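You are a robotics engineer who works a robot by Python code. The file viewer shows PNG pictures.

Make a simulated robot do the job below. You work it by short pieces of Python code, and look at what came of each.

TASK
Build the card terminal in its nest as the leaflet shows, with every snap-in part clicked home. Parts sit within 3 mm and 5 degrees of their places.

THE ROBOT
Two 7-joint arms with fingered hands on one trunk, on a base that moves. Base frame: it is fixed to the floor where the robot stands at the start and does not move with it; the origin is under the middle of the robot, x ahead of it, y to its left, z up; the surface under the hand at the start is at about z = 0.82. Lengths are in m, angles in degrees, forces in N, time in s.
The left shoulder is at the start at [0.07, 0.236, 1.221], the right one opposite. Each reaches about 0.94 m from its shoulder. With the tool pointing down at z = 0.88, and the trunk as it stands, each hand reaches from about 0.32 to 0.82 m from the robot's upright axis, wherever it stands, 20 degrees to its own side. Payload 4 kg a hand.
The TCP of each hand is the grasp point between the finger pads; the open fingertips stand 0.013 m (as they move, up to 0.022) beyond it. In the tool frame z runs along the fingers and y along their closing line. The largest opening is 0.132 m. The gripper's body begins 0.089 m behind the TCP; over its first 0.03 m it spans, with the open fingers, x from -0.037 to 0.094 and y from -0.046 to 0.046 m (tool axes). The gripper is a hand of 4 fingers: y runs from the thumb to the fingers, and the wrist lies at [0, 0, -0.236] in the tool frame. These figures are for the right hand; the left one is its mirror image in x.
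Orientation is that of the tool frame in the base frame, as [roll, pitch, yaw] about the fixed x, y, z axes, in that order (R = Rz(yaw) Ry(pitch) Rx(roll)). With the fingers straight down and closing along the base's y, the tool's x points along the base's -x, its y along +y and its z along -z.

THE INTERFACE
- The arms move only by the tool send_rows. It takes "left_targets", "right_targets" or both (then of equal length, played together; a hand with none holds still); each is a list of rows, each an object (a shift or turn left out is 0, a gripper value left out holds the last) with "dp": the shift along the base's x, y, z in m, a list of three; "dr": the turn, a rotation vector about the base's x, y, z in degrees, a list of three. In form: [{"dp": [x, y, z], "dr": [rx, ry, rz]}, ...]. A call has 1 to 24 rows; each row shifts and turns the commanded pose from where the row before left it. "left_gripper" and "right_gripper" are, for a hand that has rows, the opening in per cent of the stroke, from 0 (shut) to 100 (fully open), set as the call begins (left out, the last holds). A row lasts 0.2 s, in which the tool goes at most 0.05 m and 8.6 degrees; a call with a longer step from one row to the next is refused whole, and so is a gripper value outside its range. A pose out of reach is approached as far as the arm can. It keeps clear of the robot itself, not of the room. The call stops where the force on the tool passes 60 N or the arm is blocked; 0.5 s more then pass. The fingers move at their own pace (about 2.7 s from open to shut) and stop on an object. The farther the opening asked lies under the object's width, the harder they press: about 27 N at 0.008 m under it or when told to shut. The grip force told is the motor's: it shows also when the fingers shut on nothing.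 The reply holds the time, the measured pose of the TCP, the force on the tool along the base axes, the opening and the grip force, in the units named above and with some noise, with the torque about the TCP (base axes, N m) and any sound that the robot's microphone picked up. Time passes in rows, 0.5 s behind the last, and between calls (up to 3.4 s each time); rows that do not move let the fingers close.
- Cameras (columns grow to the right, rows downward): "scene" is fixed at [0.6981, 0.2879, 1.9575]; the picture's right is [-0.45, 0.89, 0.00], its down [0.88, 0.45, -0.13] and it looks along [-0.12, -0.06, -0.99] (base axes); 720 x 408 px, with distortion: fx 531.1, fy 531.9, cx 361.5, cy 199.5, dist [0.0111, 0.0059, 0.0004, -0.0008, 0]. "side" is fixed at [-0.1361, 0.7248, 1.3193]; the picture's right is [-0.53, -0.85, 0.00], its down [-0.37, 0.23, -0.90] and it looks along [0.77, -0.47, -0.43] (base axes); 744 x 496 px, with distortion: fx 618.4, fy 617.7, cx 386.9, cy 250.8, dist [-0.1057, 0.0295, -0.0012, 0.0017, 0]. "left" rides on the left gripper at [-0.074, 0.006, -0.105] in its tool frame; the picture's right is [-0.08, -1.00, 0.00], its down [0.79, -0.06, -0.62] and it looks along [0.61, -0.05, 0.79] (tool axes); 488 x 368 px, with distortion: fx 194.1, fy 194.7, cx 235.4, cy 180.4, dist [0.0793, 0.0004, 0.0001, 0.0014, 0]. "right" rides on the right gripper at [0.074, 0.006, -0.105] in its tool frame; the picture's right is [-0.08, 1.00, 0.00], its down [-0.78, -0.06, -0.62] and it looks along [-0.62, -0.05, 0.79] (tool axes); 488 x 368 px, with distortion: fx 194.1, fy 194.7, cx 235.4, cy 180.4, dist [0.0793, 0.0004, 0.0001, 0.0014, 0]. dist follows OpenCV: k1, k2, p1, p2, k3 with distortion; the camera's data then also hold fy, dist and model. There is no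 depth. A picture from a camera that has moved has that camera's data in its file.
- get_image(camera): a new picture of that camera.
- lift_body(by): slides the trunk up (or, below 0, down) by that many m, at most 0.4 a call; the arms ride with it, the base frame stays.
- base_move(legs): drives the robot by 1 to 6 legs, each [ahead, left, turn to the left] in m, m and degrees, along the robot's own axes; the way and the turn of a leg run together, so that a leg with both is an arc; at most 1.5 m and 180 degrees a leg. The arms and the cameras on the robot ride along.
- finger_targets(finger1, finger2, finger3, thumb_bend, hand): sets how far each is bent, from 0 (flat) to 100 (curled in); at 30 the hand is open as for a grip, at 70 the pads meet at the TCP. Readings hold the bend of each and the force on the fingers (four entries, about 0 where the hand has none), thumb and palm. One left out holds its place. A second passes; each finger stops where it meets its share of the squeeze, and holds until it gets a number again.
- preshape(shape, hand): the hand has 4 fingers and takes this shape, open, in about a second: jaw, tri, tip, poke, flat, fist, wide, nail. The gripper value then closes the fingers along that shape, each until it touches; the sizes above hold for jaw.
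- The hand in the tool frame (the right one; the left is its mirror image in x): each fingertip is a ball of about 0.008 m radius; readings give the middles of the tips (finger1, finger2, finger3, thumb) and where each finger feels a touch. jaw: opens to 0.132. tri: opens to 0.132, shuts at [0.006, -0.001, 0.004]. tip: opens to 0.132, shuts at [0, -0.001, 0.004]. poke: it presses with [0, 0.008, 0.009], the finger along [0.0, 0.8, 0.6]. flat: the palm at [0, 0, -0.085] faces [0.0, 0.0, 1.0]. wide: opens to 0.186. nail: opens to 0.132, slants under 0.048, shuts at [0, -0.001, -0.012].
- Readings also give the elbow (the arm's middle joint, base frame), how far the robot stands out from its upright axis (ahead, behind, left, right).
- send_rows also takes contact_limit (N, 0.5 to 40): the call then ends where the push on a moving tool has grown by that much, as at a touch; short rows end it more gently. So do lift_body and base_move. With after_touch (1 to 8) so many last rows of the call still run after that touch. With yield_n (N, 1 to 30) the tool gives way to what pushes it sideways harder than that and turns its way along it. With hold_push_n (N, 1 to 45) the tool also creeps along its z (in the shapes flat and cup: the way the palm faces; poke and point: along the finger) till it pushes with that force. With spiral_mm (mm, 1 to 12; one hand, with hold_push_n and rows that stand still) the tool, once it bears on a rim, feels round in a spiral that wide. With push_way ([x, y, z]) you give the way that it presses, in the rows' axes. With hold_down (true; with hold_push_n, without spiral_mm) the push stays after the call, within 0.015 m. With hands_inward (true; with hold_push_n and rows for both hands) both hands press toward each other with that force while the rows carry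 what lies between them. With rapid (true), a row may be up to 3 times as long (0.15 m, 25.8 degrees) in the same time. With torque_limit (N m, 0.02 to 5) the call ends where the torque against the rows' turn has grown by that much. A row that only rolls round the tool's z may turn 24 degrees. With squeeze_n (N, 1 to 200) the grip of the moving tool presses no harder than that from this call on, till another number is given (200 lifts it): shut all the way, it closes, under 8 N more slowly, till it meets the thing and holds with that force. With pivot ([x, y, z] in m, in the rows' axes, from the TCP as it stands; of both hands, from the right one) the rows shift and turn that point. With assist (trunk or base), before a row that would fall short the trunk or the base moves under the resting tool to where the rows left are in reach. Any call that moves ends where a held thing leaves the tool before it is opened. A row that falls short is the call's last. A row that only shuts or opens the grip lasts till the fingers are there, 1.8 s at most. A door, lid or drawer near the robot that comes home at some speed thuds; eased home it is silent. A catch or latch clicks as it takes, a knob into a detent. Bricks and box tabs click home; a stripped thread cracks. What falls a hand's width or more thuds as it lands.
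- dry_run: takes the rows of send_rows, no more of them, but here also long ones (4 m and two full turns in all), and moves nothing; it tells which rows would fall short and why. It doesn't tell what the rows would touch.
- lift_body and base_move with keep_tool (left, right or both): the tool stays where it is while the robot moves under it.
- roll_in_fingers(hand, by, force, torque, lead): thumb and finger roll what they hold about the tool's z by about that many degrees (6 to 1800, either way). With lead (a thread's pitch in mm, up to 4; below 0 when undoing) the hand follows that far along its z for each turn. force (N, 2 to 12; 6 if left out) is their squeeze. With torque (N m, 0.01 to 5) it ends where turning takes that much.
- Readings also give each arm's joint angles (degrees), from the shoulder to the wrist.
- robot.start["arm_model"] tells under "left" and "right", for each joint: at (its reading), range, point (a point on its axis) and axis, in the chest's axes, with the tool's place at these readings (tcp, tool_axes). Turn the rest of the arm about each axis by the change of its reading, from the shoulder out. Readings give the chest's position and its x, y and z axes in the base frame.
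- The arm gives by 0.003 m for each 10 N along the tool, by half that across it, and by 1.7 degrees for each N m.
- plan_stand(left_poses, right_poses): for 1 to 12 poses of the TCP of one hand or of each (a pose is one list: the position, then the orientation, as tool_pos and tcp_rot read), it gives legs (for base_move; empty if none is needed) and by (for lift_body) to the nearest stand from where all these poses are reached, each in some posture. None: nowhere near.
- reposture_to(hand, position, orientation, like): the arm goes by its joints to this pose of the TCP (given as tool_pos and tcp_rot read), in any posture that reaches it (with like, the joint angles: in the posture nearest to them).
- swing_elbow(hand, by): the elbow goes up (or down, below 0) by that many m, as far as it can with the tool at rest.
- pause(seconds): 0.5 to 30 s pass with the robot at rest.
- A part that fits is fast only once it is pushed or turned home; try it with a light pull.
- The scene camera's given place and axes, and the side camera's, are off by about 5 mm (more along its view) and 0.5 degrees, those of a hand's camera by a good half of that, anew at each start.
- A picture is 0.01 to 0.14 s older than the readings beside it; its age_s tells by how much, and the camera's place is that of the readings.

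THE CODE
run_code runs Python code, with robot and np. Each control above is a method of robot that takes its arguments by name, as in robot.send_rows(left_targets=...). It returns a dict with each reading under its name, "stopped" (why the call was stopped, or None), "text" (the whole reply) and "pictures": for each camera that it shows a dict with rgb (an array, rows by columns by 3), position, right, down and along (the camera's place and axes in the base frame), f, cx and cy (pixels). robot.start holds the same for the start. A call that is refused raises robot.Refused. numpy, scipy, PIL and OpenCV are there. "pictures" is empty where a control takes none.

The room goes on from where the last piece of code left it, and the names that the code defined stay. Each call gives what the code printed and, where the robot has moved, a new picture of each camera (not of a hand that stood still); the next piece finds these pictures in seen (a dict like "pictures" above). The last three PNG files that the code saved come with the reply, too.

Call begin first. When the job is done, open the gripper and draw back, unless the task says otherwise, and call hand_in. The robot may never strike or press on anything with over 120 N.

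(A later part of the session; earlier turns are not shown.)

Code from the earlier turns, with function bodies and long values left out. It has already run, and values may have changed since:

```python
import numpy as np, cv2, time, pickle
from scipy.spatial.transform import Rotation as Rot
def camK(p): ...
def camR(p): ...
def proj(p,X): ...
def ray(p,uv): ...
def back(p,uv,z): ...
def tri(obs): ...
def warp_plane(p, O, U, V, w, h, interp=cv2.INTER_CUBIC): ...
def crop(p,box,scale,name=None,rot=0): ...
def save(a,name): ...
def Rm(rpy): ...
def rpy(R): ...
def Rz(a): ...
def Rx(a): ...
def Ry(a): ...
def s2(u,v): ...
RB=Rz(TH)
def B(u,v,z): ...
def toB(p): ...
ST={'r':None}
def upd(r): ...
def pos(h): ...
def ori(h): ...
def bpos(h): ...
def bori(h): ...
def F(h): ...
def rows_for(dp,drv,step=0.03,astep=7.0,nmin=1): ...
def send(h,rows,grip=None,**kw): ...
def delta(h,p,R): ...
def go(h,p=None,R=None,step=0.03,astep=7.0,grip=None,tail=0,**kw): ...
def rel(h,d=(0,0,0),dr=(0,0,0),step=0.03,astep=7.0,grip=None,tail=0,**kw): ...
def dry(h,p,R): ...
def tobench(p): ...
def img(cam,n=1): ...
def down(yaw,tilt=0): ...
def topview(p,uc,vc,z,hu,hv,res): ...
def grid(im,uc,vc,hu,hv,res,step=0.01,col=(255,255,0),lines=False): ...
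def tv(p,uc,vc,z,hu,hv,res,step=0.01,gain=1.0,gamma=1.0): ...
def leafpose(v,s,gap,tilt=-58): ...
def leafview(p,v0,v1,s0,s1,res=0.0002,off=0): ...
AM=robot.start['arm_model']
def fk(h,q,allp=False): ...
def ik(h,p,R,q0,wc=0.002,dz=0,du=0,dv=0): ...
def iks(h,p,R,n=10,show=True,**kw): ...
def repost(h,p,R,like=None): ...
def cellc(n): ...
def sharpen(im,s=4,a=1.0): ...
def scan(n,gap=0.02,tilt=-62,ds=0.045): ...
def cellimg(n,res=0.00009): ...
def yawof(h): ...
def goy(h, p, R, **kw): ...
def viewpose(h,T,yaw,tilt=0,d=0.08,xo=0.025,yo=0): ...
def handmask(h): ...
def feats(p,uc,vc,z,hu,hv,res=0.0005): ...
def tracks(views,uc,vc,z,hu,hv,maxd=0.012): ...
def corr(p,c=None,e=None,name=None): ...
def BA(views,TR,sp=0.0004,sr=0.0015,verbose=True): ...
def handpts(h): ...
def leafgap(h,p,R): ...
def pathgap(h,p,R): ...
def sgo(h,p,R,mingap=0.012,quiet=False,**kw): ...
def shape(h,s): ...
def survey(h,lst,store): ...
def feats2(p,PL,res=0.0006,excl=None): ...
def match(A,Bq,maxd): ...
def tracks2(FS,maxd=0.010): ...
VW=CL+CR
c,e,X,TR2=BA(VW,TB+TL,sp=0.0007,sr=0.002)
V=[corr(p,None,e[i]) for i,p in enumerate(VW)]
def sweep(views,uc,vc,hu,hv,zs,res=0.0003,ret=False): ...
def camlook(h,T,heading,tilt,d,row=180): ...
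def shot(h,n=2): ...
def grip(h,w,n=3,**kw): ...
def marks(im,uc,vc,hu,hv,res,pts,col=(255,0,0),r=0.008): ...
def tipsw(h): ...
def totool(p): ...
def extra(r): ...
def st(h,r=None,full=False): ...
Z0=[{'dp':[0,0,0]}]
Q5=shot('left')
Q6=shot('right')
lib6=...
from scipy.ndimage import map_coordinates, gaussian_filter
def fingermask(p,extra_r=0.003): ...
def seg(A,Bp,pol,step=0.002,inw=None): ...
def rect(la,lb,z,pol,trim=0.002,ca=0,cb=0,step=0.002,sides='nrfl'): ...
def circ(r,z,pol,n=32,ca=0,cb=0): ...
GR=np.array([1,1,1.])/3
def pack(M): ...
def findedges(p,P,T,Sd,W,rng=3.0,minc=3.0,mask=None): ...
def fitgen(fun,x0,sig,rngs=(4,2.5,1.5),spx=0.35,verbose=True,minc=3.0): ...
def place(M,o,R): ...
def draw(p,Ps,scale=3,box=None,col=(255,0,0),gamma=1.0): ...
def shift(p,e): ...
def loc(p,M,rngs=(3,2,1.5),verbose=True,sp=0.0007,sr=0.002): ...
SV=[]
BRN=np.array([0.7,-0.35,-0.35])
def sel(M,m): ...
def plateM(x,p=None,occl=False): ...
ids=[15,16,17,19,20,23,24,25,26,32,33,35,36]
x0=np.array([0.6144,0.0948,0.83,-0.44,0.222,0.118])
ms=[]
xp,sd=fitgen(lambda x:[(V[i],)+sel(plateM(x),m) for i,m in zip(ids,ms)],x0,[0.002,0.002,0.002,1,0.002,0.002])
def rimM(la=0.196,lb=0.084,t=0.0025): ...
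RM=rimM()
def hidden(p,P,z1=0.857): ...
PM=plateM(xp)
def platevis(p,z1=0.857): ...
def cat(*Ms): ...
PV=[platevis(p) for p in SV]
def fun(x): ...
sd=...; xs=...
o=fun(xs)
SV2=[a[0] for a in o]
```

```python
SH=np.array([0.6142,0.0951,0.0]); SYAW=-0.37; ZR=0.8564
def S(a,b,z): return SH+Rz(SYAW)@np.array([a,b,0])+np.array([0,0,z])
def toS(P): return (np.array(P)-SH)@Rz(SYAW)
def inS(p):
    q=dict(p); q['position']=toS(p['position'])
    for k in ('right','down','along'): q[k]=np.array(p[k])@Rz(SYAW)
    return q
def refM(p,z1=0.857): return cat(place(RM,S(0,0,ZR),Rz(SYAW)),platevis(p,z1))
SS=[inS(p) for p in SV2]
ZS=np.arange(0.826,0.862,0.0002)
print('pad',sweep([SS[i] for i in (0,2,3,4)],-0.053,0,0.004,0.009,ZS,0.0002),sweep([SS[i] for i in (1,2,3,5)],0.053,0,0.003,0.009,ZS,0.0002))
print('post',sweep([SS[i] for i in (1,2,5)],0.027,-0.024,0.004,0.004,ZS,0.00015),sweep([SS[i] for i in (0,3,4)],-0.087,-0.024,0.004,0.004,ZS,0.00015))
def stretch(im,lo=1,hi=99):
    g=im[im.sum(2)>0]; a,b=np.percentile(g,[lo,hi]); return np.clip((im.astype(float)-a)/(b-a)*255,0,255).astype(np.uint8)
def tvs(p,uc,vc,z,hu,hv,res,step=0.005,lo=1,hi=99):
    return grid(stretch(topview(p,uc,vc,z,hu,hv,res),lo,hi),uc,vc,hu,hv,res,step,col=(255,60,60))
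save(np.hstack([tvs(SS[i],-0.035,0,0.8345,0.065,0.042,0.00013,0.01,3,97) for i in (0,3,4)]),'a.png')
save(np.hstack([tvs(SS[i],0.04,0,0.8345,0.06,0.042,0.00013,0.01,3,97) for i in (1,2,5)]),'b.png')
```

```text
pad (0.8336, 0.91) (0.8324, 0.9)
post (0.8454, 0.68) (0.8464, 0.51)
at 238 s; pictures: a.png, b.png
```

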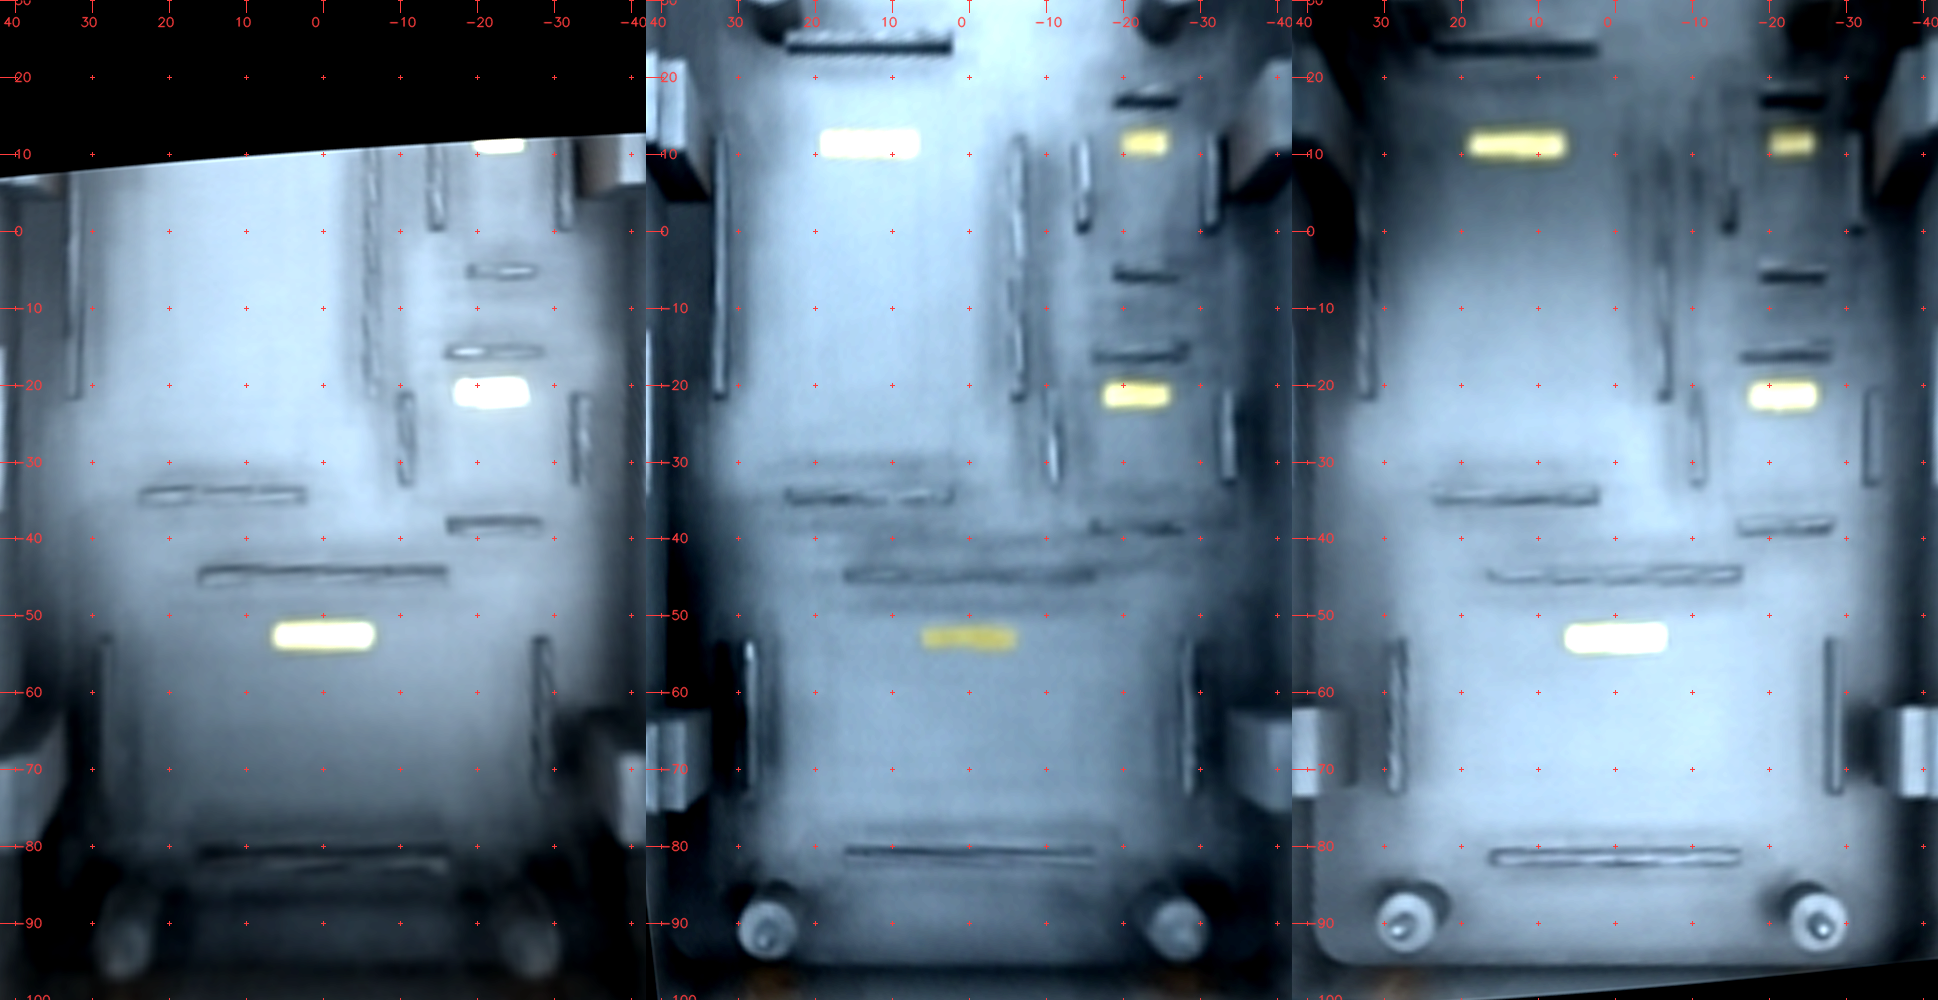

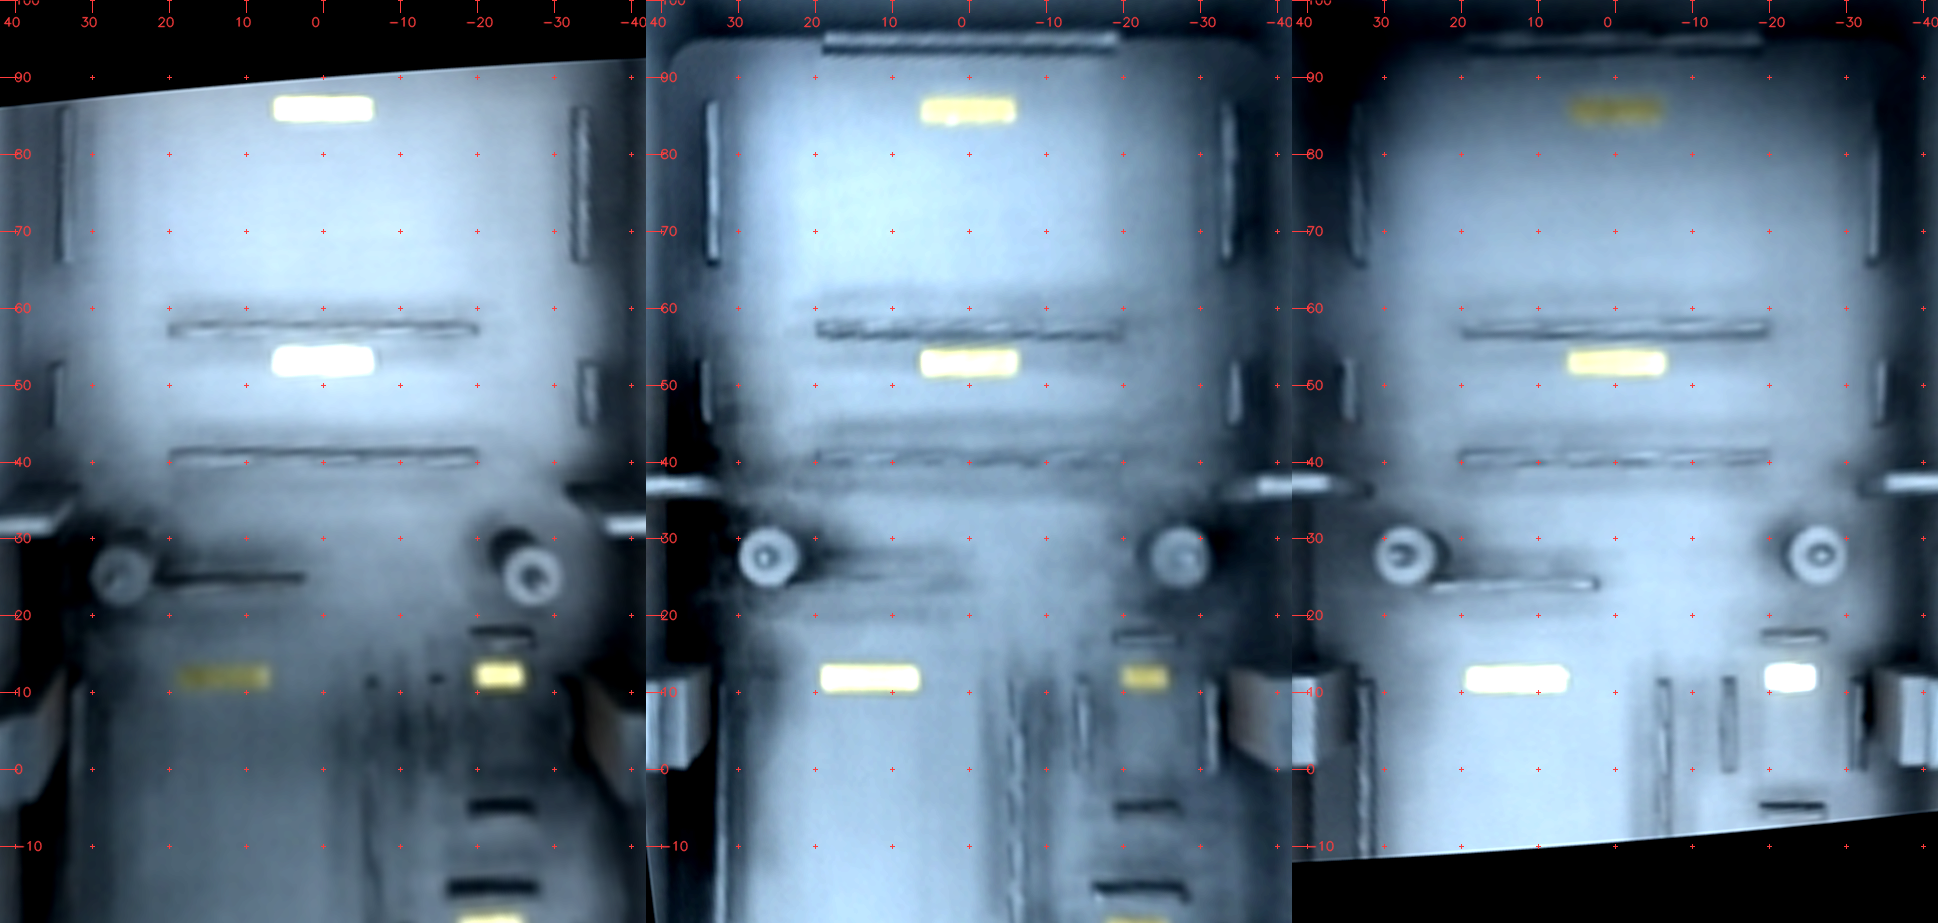

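```python
ZS=np.arange(0.82,0.85,0.0002)
print('speaker',sweep([V[i] for i in (19,20,21,31,33)],0.682,-0.047,0.012,0.012,ZS,0.0002))
print('red',sweep([V[i] for i in (18,27,28,30)],0.571,-0.270,0.007,0.007,ZS,0.0002))
def row(ids,uc,vc,z,hu,hv,res,step=0.01,gamma=0.8,src=None):
    return np.hstack([tv((src or V)[i],uc,vc,z,hu,hv,res,step,gamma=gamma) for i in ids])
save(np.vstack([row((20,21,25,33),0.755,-0.011,0.8312,0.04,0.035,0.00015),row((18,19,22,38),0.612,-0.073,0.8294,0.035,0.035,0.00015)]),'a.png')
save(np.vstack([row((19,20,21,22),0.682,-0.047,0.829,0.022,0.022,0.0001),row((18,27,28,30),0.571,-0.270,0.829,0.022,0.022,0.0001),row((21,31,33,19),0.647,-0.012,0.83,0.022,0.022,0.0001,gamma=0.5)]),'b.png')
```

```text
speaker (0.8278, 0.88)
red (0.8304, 0.83)
at 238 s; pictures: a.png, b.png
```

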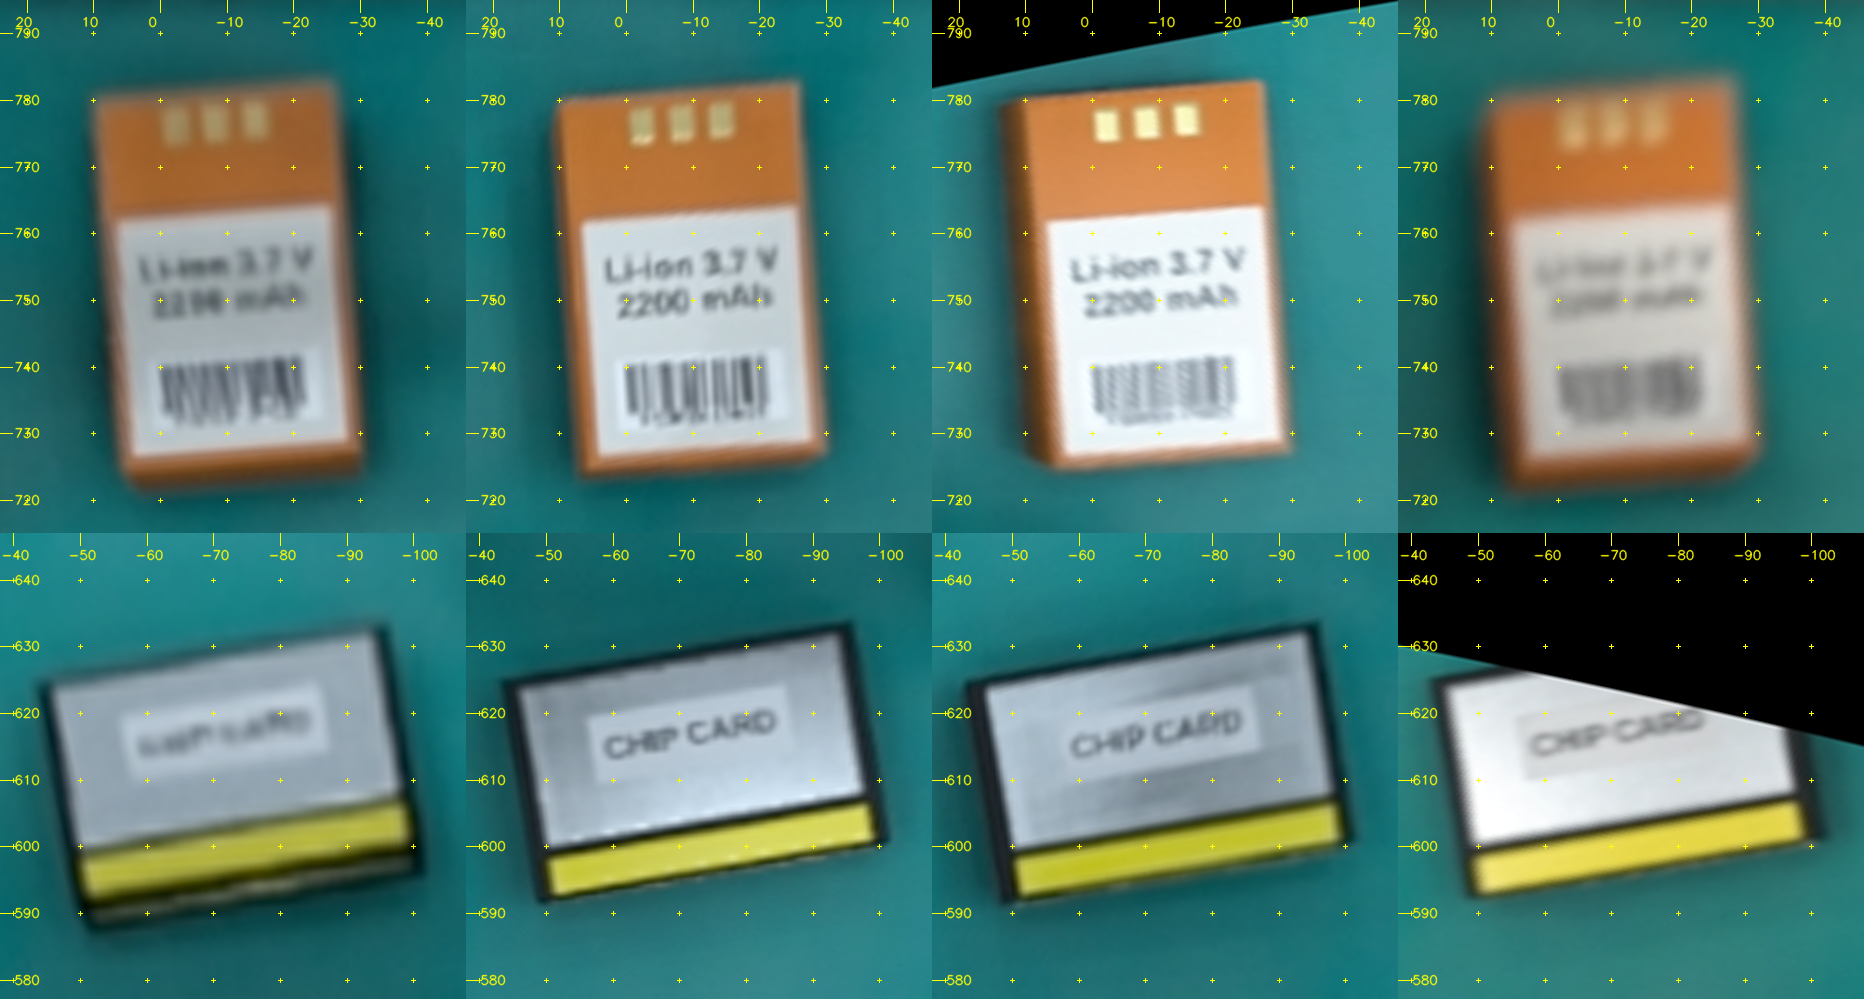

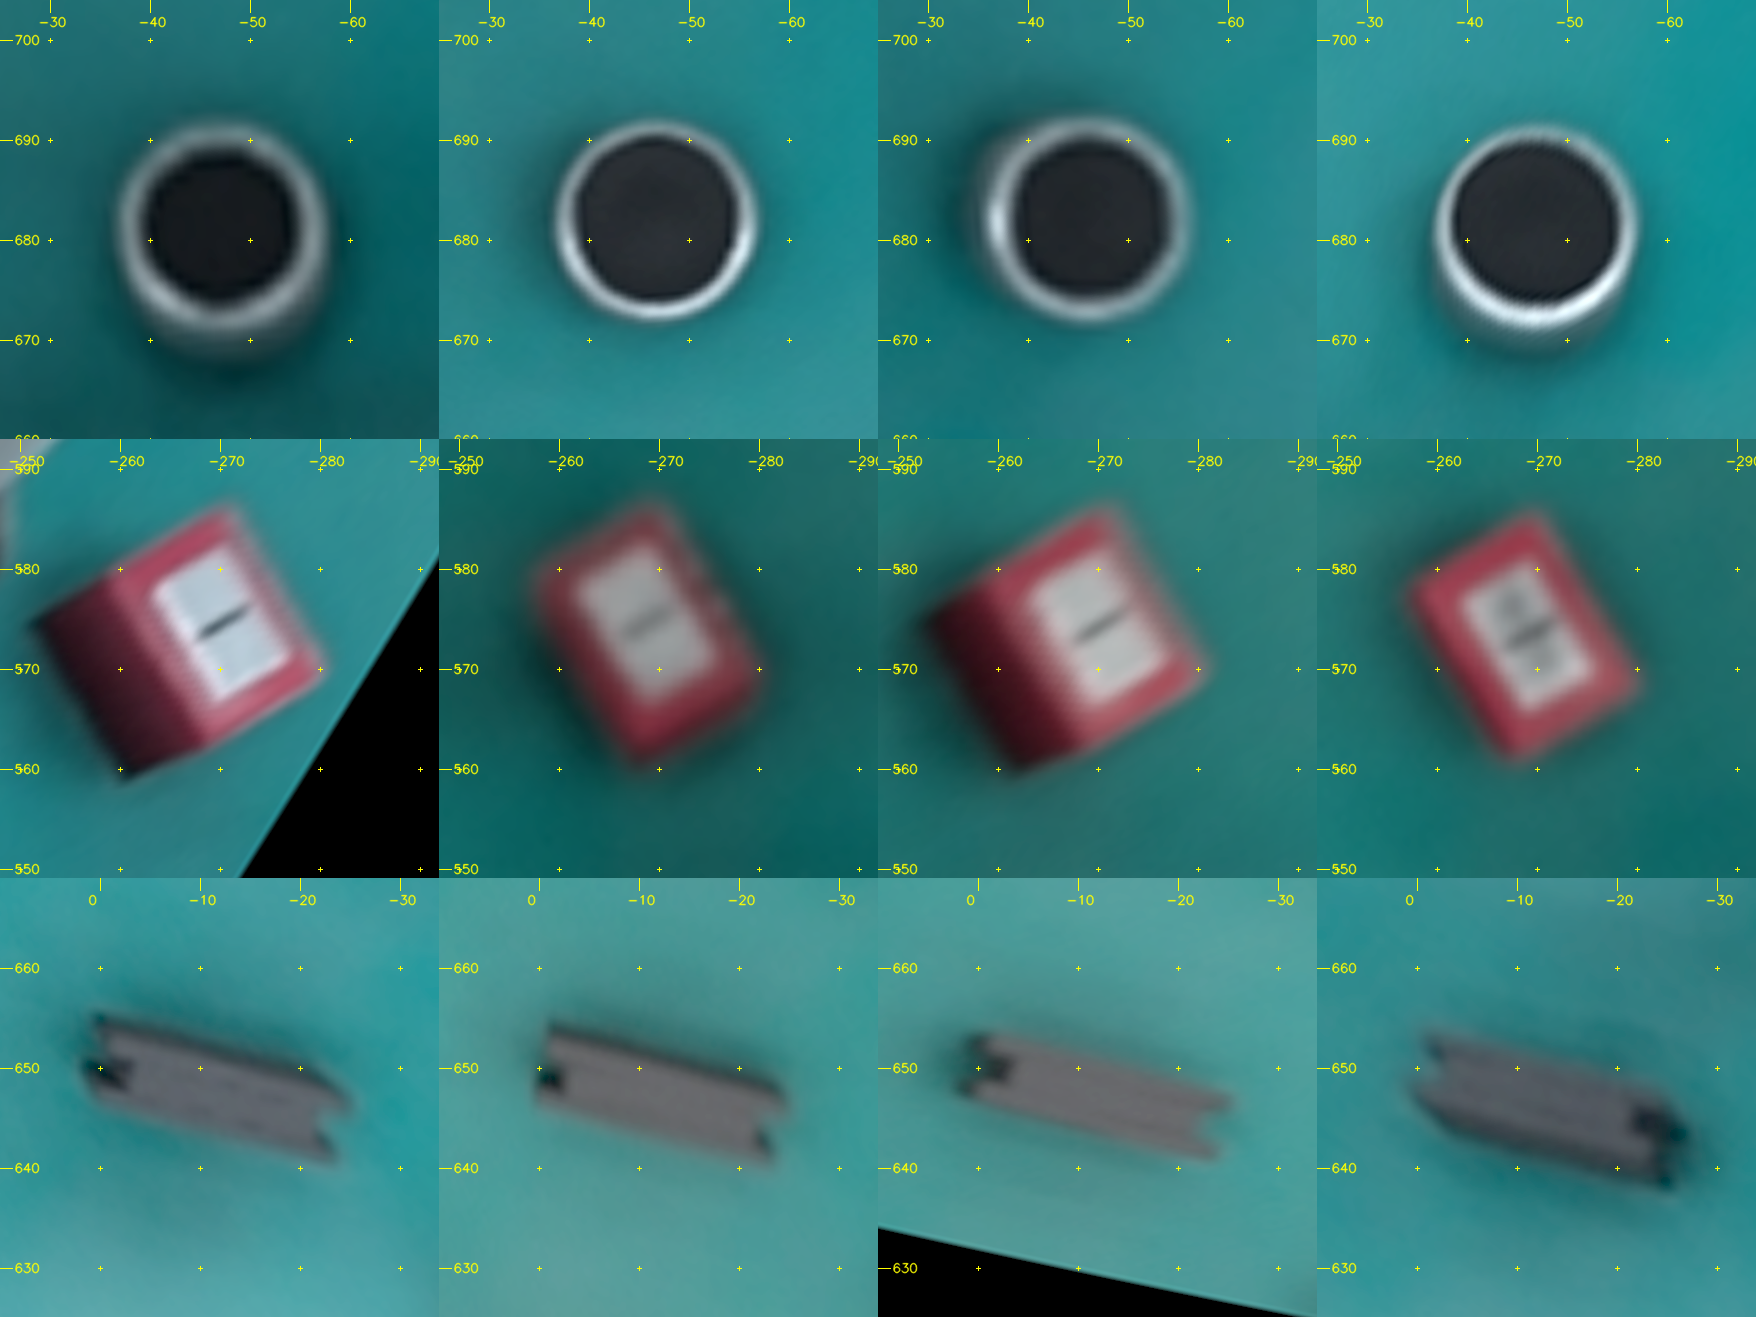

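```python
sgo('left',[0.61,0.20,0.97],down(-90),astep=8)
p,R=camlook('right',[0.61,0.20,0.985],90,48,0.25,row=200)
sgo('right',p,R,astep=8)
def sideimg(q,h,res=0.0003,y0=-0.10,y1=0.125,z0=-0.11,z1=0.025,x=0):
    R=bori(h); P=bpos(h)
    im=warp_plane(q,P+R@[x,y0,z0],R[:,1]*res,R[:,2]*res,int((y1-y0)/res),int((z1-z0)/res))
    im=(255*(im/255.)**0.6).astype(np.uint8)
    for y in np.arange(-0.1,0.121,0.02):
        for z in np.arange(-0.1,0.021,0.02): cv2.circle(im,(int((y-y0)/res),int((z-z0)/res)),1,(255,255,0),-1)
    for t in ST['r'][h+'_fingertips']: cv2.circle(im,(int((t[1]-y0)/res),int((t[2]-z0)/res)),int(0.008/res),(255,0,0),1)
    return im
ims=[]
def ft(h,*b): return upd(robot.finger_targets(finger1=b[0],finger2=b[1],finger3=b[2],thumb_bend=b[3],hand=h))
for cfg in [(0,0,0,30),(0,45,0,45),(100,45,100,45),(100,60,100,60),'poke','tri']:
    if isinstance(cfg,str): shape('left',cfg)
    else: ft('left',*cfg)
    upd(robot.pause(seconds=1.5))
    if cfg=='tri': grip('left',0.04,n=4)
    print(cfg,(np.array(ST['r']['left_fingertips'])*1000).round(0).tolist(),ST['r']['left_bend'])
    ims.append(sideimg(shot('right',2),'left',0.00035))
save(np.vstack([np.hstack(ims[:3]),np.hstack(ims[3:])]),'a.png')
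```

```text
L t 240.6 uvz [610.  201.1 971.3] rpy [179.8   0.1 -90.4] F [-0.5 -0.6  0.5] w 0.1859 g 0.0  
R t 242.8 uvz [610.   78.2 962.4] rpy [-179.9   48.   -90.4] F [-0.1  0.   0.9] w 0.132 g 0.0  
(0, 0, 0, 30) [[-23.0, 106.0, -16.0], [-0.0, 103.0, -13.0], [24.0, 103.0, -12.0], [0.0, -75.0, 3.0]] [0.0, 2.0, 0.0, 20.0]
(0, 45, 0, 45) [[-23.0, 106.0, -16.0], [0.0, 61.0, 7.0], [24.0, 103.0, -12.0], [-0.0, -76.0, 2.0]] [0.0, 38.0, 0.0, 32.0]
(100, 45, 100, 45) [[-23.0, 42.0, 11.0], [-0.0, 49.0, 5.0], [24.0, 39.0, 13.0], [-0.0, -54.0, 4.0]] [48.0, 45.0, 49.0, 44.0]
(100, 60, 100, 60) [[-23.0, -16.0, -9.0], [-0.0, 26.0, 5.0], [23.0, -11.0, -2.0], [-0.0, -26.0, 4.0]] [83.0, 60.0, 79.0, 61.0]
poke [[-23.0, 10.0, -33.0], [-0.0, 11.0, -32.0], [23.0, 11.0, -33.0], [0.0, -1.0, 4.0]] [81.0, 81.0, 81.0, 34.0]
tri [[-23.0, 27.0, 6.0], [-0.0, 28.0, 4.0], [23.0, 98.0, -8.0], [0.0, -30.0, 3.0]] [58.0, 58.0, 6.0, 57.0]
at 263 s; pictures: scene, right, left, side, a.png
```

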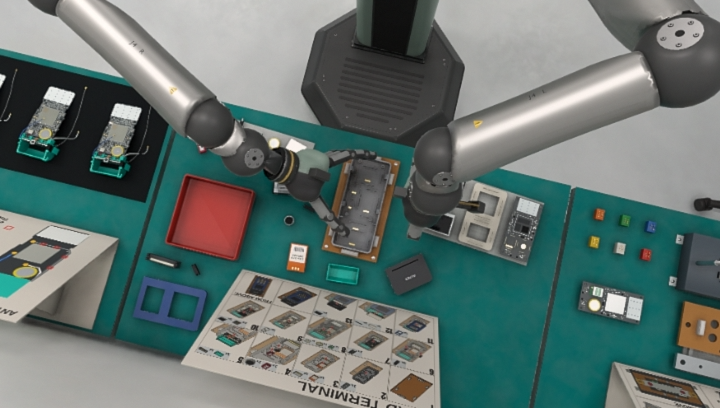

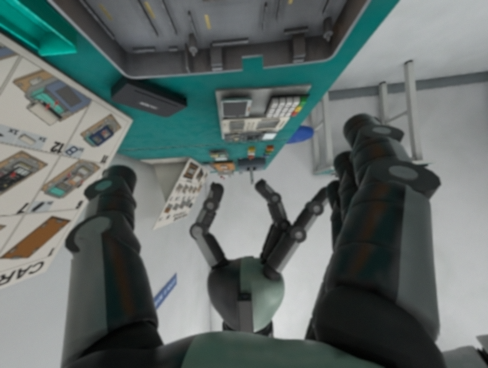

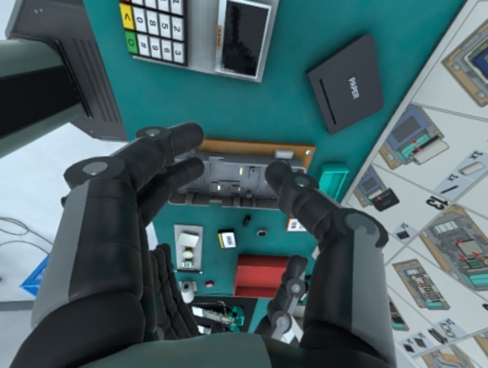

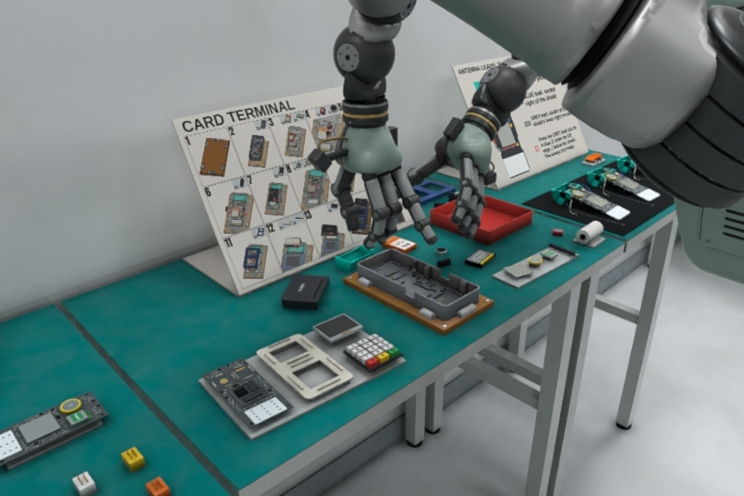

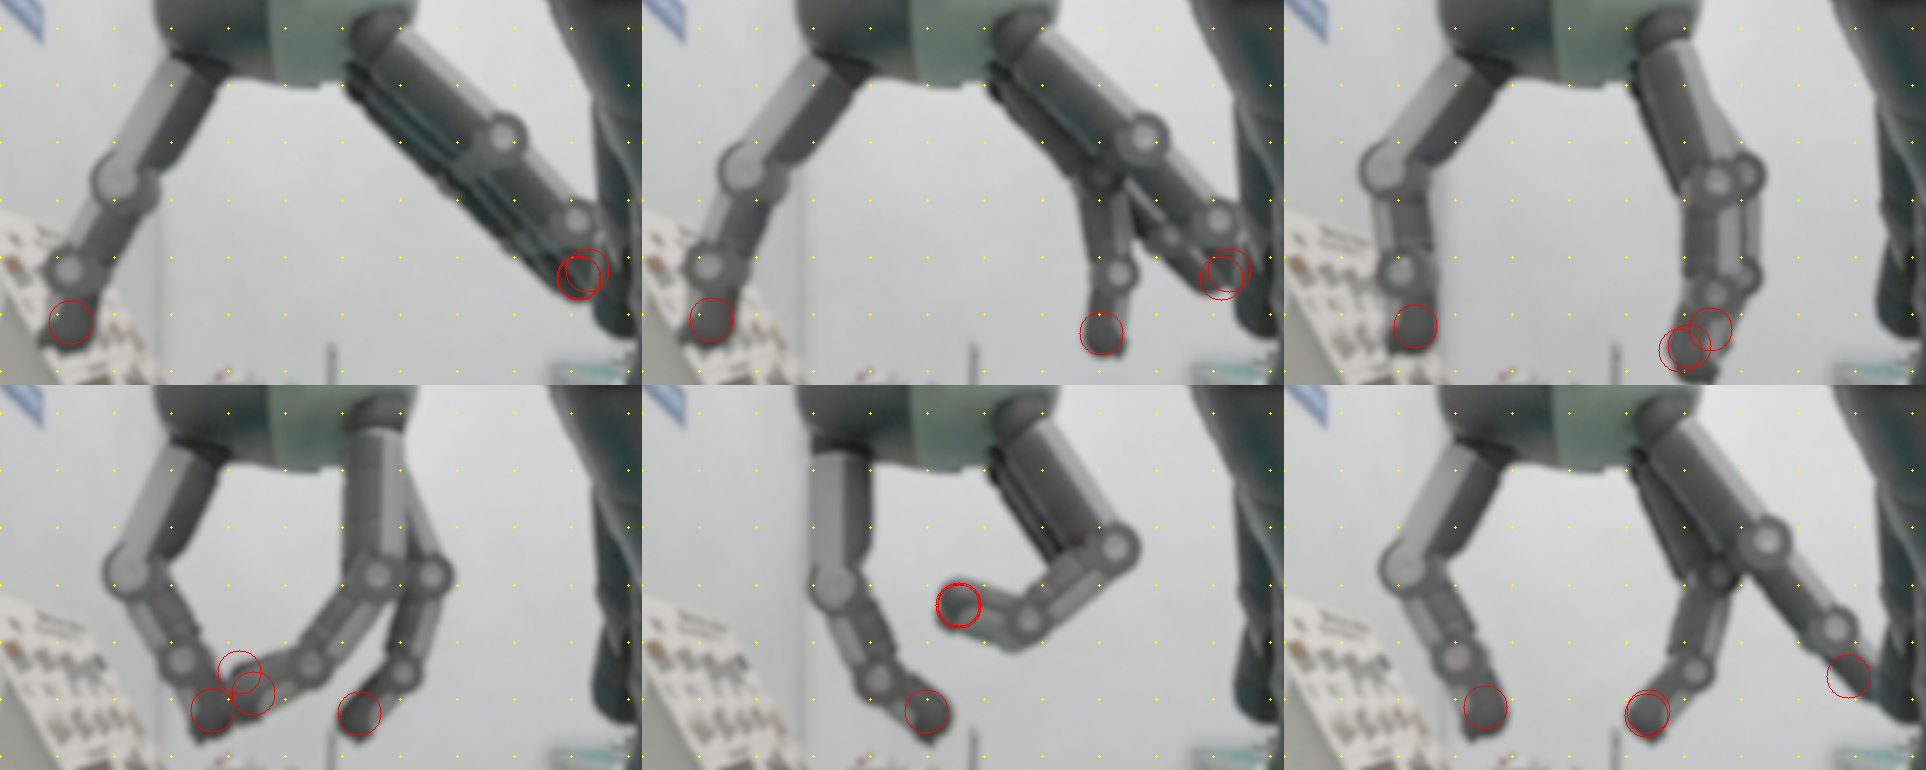

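```python
sgo('right',[0.60,-0.10,0.97],down(200),astep=8)
upd(robot.base_move(legs=[[0,0.08,0]])); print(ST['r']['robot x, y, heading'],ST['r']['stopped']); st('left'); st('right')
def squeeze(h,n): return send(h,Z0,squeeze_n=n)
squeeze('left',200); ft('left',0,0,0,0)
sgo('right',[0.58,0.06,0.93],down(100),astep=8); st('right',full=True)
print([l for l in ST['r']['text'].split('\n') if 'allow' in l])
print(dry('right',[0.56,0.095,0.85],down(88)))
q=shot('right'); q2=loc(q,refM(q))
q=shot('left'); q2=loc(q,refM(q))
ZS=np.arange(0.82,0.85,0.0002)
print('shield',sweep([V[i] for i in (18,22,28,37,38)],0.531,-0.075,0.027,0.027,ZS,0.0003))
print('coin',sweep([V[i] for i in (18,22,28,29,37,38)],0.526,-0.121,0.014,0.014,ZS,0.0002))
save(np.vstack([row((18,28),0.527,-0.13,0.8365,0.045,0.1,0.00022),row((37,22),0.527,-0.13,0.8365,0.045,0.1,0.00022)]),'a.png')
```

```text
R t 265.6 uvz [ 598.6 -100.4  970. ] rpy [ 179.7   -0.2 -159.9] F [-0.4  0.3 -0.6] w 0.132 g 0.0  
[0.061, 0.1468, 13.1] None
L t 267.2 uvz [610.6 283.5 972. ] rpy [179.8   0.1 -90.3] F [0.5 0.1 0.1] w 0.0397 g 0.0  
R t 267.2 uvz [599.5 -18.7 971.3] rpy [ 179.7   -0.2 -159.7] F [ 0.3 -0.6  0.3] w 0.132 g 0.1  
R t 272.1 uvz [580.   59.6 929.5] rpy [-179.8   -0.1   99.6] F [ 1.1 -0.1  0.8] w 0.132 g 0.1  
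R t 272.1 uvz [580.   59.6 929.5] rpy [-179.8   -0.1   99.6] F [ 1.1 -0.1  0.8] w 0.132 g 0.1  
   q [108.9, 20.3, -109.7, 105.6, -72.8, 13.6, 164.5] ff [0.0, 0.1, 0.0, 0.1, 0.1, 0.0] tips [[22.6, 73.1, 5.4], [0.6, 74.2, 4.9], [-23.0, 74.1, 5.3], [-0.3, -75.0, 4.6]] T [-0.01, 0.02, 0.0]
["right joints allow a turn about the tool's z of: [10.0, -350.0]"]
right hand would fall short: row 2 (row 2: joint 5, 7 at its end (1 is at the shoulder); short by 0.011 m and 2.0 degrees; another posture of the arm reaches the last pose; with assist the robot looks for a place from which the rows are in reach)
right fingertips at the last pose, as now bent (base frame): [[0.59, 0.259, 0.845], [0.595, 0.237, 0.845], [0.599, 0.214, 0.845], [0.449, 0.207, 0.846]]
  fit n 356 inl 0.99 med 0.25
  loc mm [-0.1  -0.13  0.59] deg [ 0.03 -0.07 -0.03] sd [0.21 0.13 0.14]
  fit n 360 inl 0.66 med 0.32
  loc mm [ 0.36 -0.67 -0.26] deg [-0.07 -0.02  0.03] sd [0.41 0.36 0.39]
shield (0.8252, 0.44)
coin (0.8374, 0.46)
at 272 s; pictures: scene, right, left, side, a.png
```

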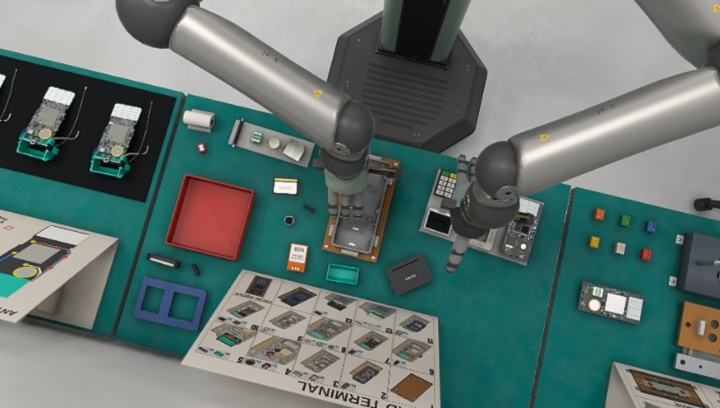

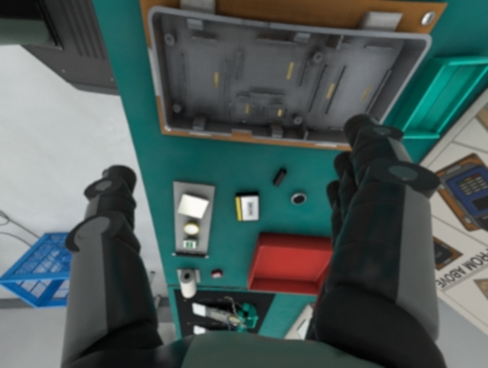

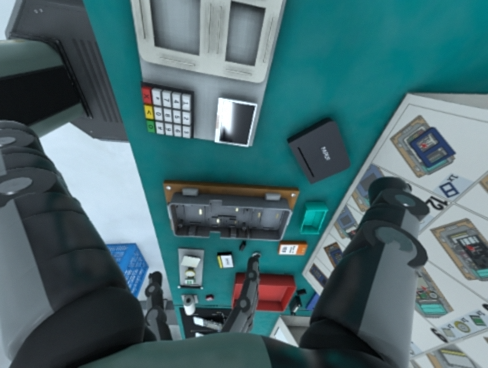

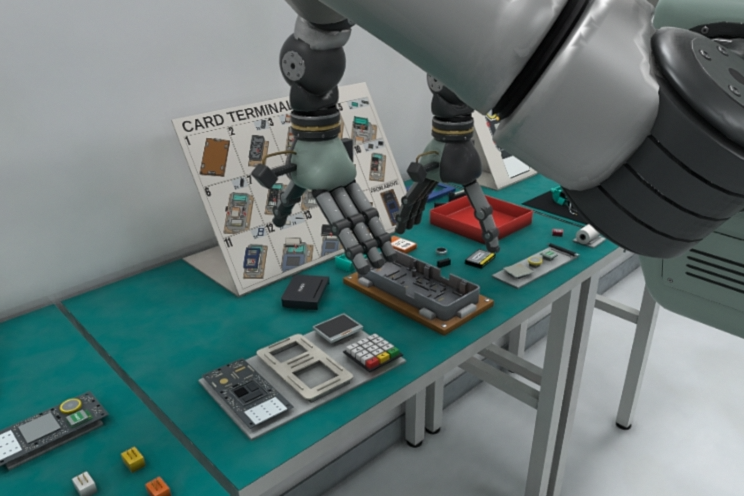

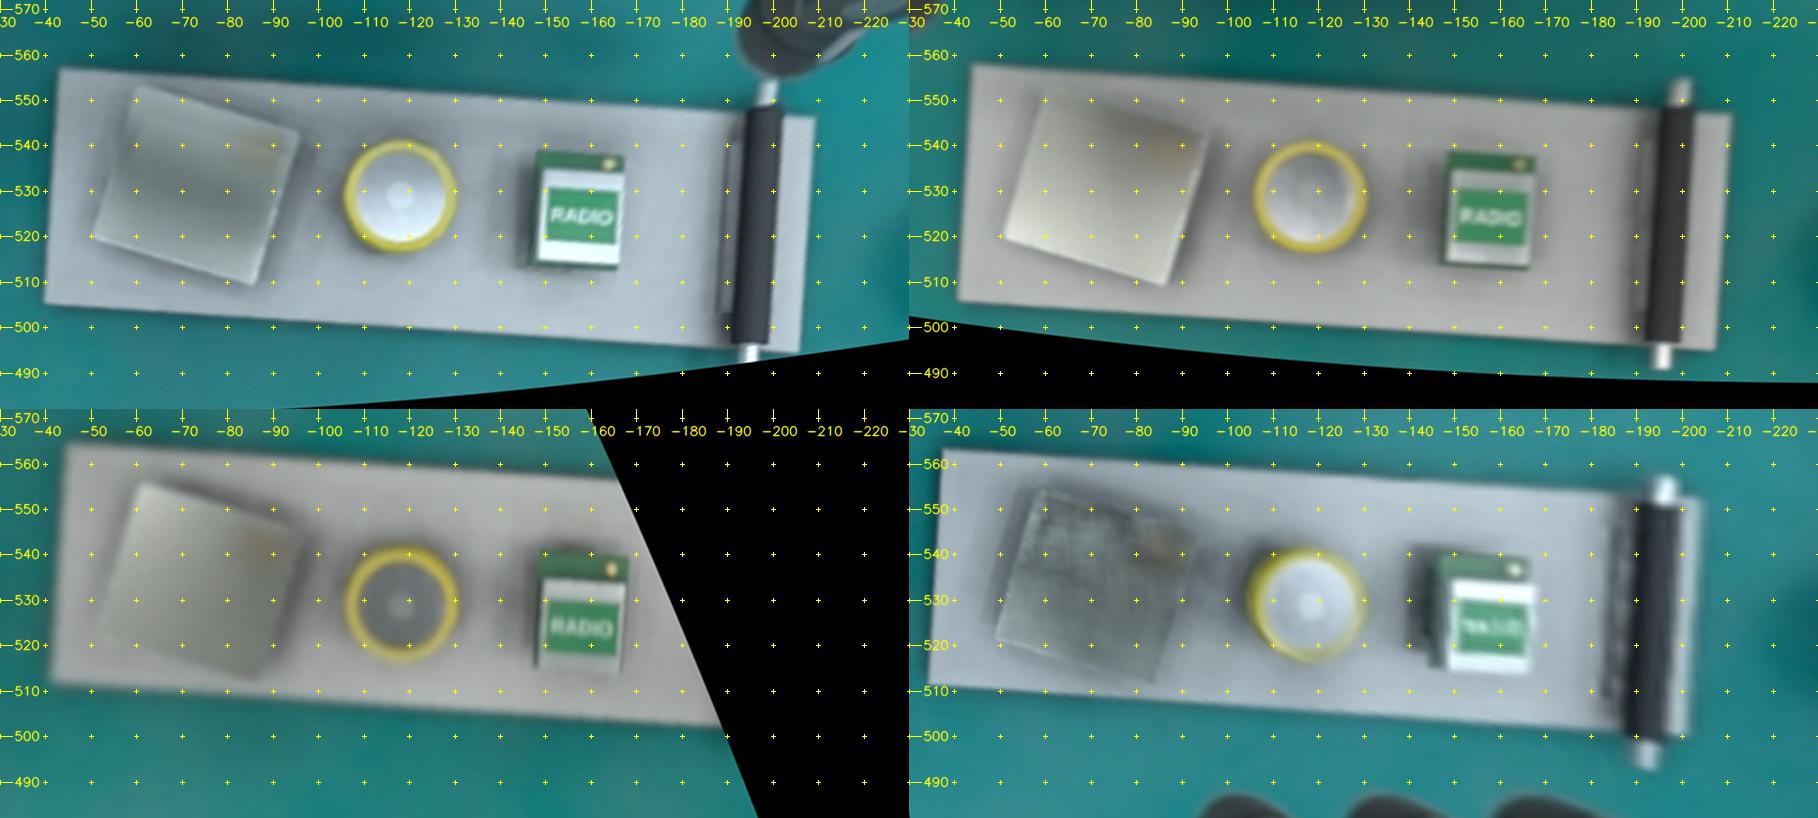

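```python
def best(h,p,R,q0,**kw):
    rg=np.array(AM[h]['range']); out=[]
    from scipy.optimize import minimize
    q,e,m=ik(h,p,R,q0,wc=0.004,**kw)
    p2=np.array(p)-np.array([kw.get('du',0),kw.get('dv',0),kw.get('dz',0)])
    def con(x):
        P,Q=fk(h,x[:7]*50); return np.r_[(P-p2)*5,Rot.from_matrix(Q@R.T).as_rotvec()]
    s=minimize(lambda x:-x[7],np.r_[q/50,0],constraints=[{'type':'eq','fun':con},{'type':'ineq','fun':lambda x:np.r_[x[:7]-rg[:,0]/50-x[7],rg[:,1]/50-x[:7]-x[7]]}],method='SLSQP',options={'maxiter':40})
    return np.round(s.x[:7]*50),round(s.x[7]*50,1),round(float(np.abs(con(s.x)).max()),3)
q0=ST['r']['right_joint angles']
for du,dv,dz in [(0,0,0),(0,0,0.1),(0,0,0.2),(0,0,-0.08),(-0.1,0,0),(-0.1,0.08,0),(0,0.1,0),(0,0.1,0.12),(-0.1,0,0.1)]:
    print(du,dv,dz,best('right',[0.565,0.095,0.85],down(89.6),q0,du=du,dv=dv,dz=dz))
```

```text
0 0 0 (array([ 87.,  17., -95.,  99., -84.,  -4., 172.]), np.float64(-0.4), 0.0)
0 0 0.1 (array([  77.,   15., -100.,   90.,  -77.,  -13.,  165.]), np.float64(7.0), 0.0)
0 0 0.2 (array([  67.,   12., -104.,   77.,  -67.,  -18.,  155.]), np.float64(17.2), 0.0)
0 0 -0.08 (array([ 97.,  17., -93., 102., -87.,   6., 175.]), np.float64(-3.5), 0.0)
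-0.1 0 0 (array([  97.,    8., -112.,   76.,  -71.,   11.,  159.]), np.float64(13.0), 0.0)
-0.1 0.08 0 (array([ 100.,   19., -116.,   85.,  -68.,   11.,  156.]), np.float64(16.1), 0.0)
0 0.1 0 (array([  92.,   32., -103.,  108.,  -78.,   -2.,  166.]), np.float64(5.6), 0.0)
0 0.1 0.12 (array([  79.,   29., -106.,   97.,  -70.,  -13.,  158.]), np.float64(14.3), 0.0)
-0.1 0 0.1 (array([  85.,    5., -114.,   67.,  -66.,    5.,  154.]), np.float64(18.1), 0.0)
at 272 s; pictures: none, as the robot has not moved
```

```python
upd(robot.lift_body(by=0.16)); st('right',full=True); print(ST['r']['trunk travel left (down, up)'])
sgo('left',[0.56,0.40,1.0],down(-90),step=0.04)
sgo('right',[0.58,0.06,0.93],down(100),step=0.04); st('right',full=True)
print(dry('right',[0.56,0.095,0.85],down(86)))
# reader model: top z=0
YEL=np.array([0.5,0.5,-1.0])*0.6; DK=np.array([0,-0.5,-0.5])
def readerM(x=None):
    return pack(rect(0.0245,0.049,0,GR,ca=0.0040,trim=0.002,step=0.0015)+rect(0.006,0.049,0,YEL,ca=-0.0128,trim=0.001,step=0.0015))
def fitobj(views,M,x0,sig=(0.003,0.003,0.002,4),rngs=(4,2.5,1.5),tilt=0,verbose=True,minc=3.0):
    x0=list(x0)+[0,0]*(len(x0)==4); sig=list(sig)+[max(tilt,1e-4)]*2
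    fun=lambda x:[(p,)+place(M,x[:3],Rz(x[3])@Ry(x[5])@Rx(x[4])) for p in views]
    x,sd=fitgen(fun,x0,sig,rngs,verbose=verbose,minc=minc)
    if verbose: print('  obj mm',(x[:3]*1000).round(2),'yaw,roll,pitch',x[3:].round(2),'sd',(sd[:3]*1000).round(2),sd[3:].round(2))
    return x
def objpts(M,x): return place(M,x[:3],Rz(x[3])@Ry(x[5])@Rx(x[4]))[0]
def objview(p,x,hu,hv,res,step=0.005,dz=0,gamma=0.8):
    q=dict(p); R=Rz(x[3])@Ry(x[5])@Rx(x[4]); q['position']=(p['position']-x[:3])@R
    for k in ('right','down','along'): q[k]=np.array(p[k])@R
    return tv(q,0,0,dz,hu,hv,res,step,gamma=gamma)
MRD=readerM()
xr=fitobj([V[i] for i in (18,19,22,31,34,37)],MRD,[0.6123,-0.0728,0.8294,10])
save(np.hstack([objview(V[i],xr,0.024,0.032,0.0001) for i in (18,19,22)]),'a.png')
```

```text
R t 274.6 uvz [ 581.4   61.2 1088.6] rpy [-179.8    0.    99.8] F [-0.2  0.6 -0.5] w 0.132 g 0.0  
   q [108.9, 20.2, -109.9, 105.6, -72.5, 13.5, 164.5] ff [0.0, 0.0, 0.0, 0.0, 0.1, 0.0] tips [[22.6, 73.1, 5.4], [0.6, 74.2, 4.9], [-23.0, 74.1, 5.3], [-0.3, -75.0, 4.6]] T [0.0, -0.01, -0.02]
[-0.858, 0.082]
L t 276.3 uvz [ 557.1  397.8 1002.2] rpy [-179.8    0.   -89.9] F [0.6 0.2 0. ] w 0.185 g 0.0  
R t 277.7 uvz [579.4  59.5 929.3] rpy [180.    0.2 100.4] F [ 1.2  1.1 -0.5] w 0.132 g 0.0  
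R t 277.7 uvz [579.4  59.5 929.3] rpy [180.    0.2 100.4] F [ 1.2  1.1 -0.5] w 0.132 g 0.0  
   q [91.4, 16.4, -118.1, 95.8, -62.3, -1.6, 158.3] ff [0.1, 0.0, 0.0, 0.0, 0.0, 0.0] tips [[22.6, 73.1, 5.4], [0.6, 74.2, 4.9], [-23.0, 74.1, 5.3], [-0.3, -75.0, 4.6]] T [0.02, 0.03, -0.01]
every row is in reach
right fingertips at the last pose, as now bent (base frame): [[0.593, 0.257, 0.845], [0.597, 0.234, 0.845], [0.6, 0.211, 0.845], [0.45, 0.211, 0.846]]
  fit n 960 inl 0.94 med 0.15
  obj mm [612.04 -72.46 829.21] yaw,roll,pitch [9.77 0.   0.  ] sd [0.03 0.05 0.08] [0.1 0.  0. ]
at 278 s; pictures: scene, left, side, a.png
```

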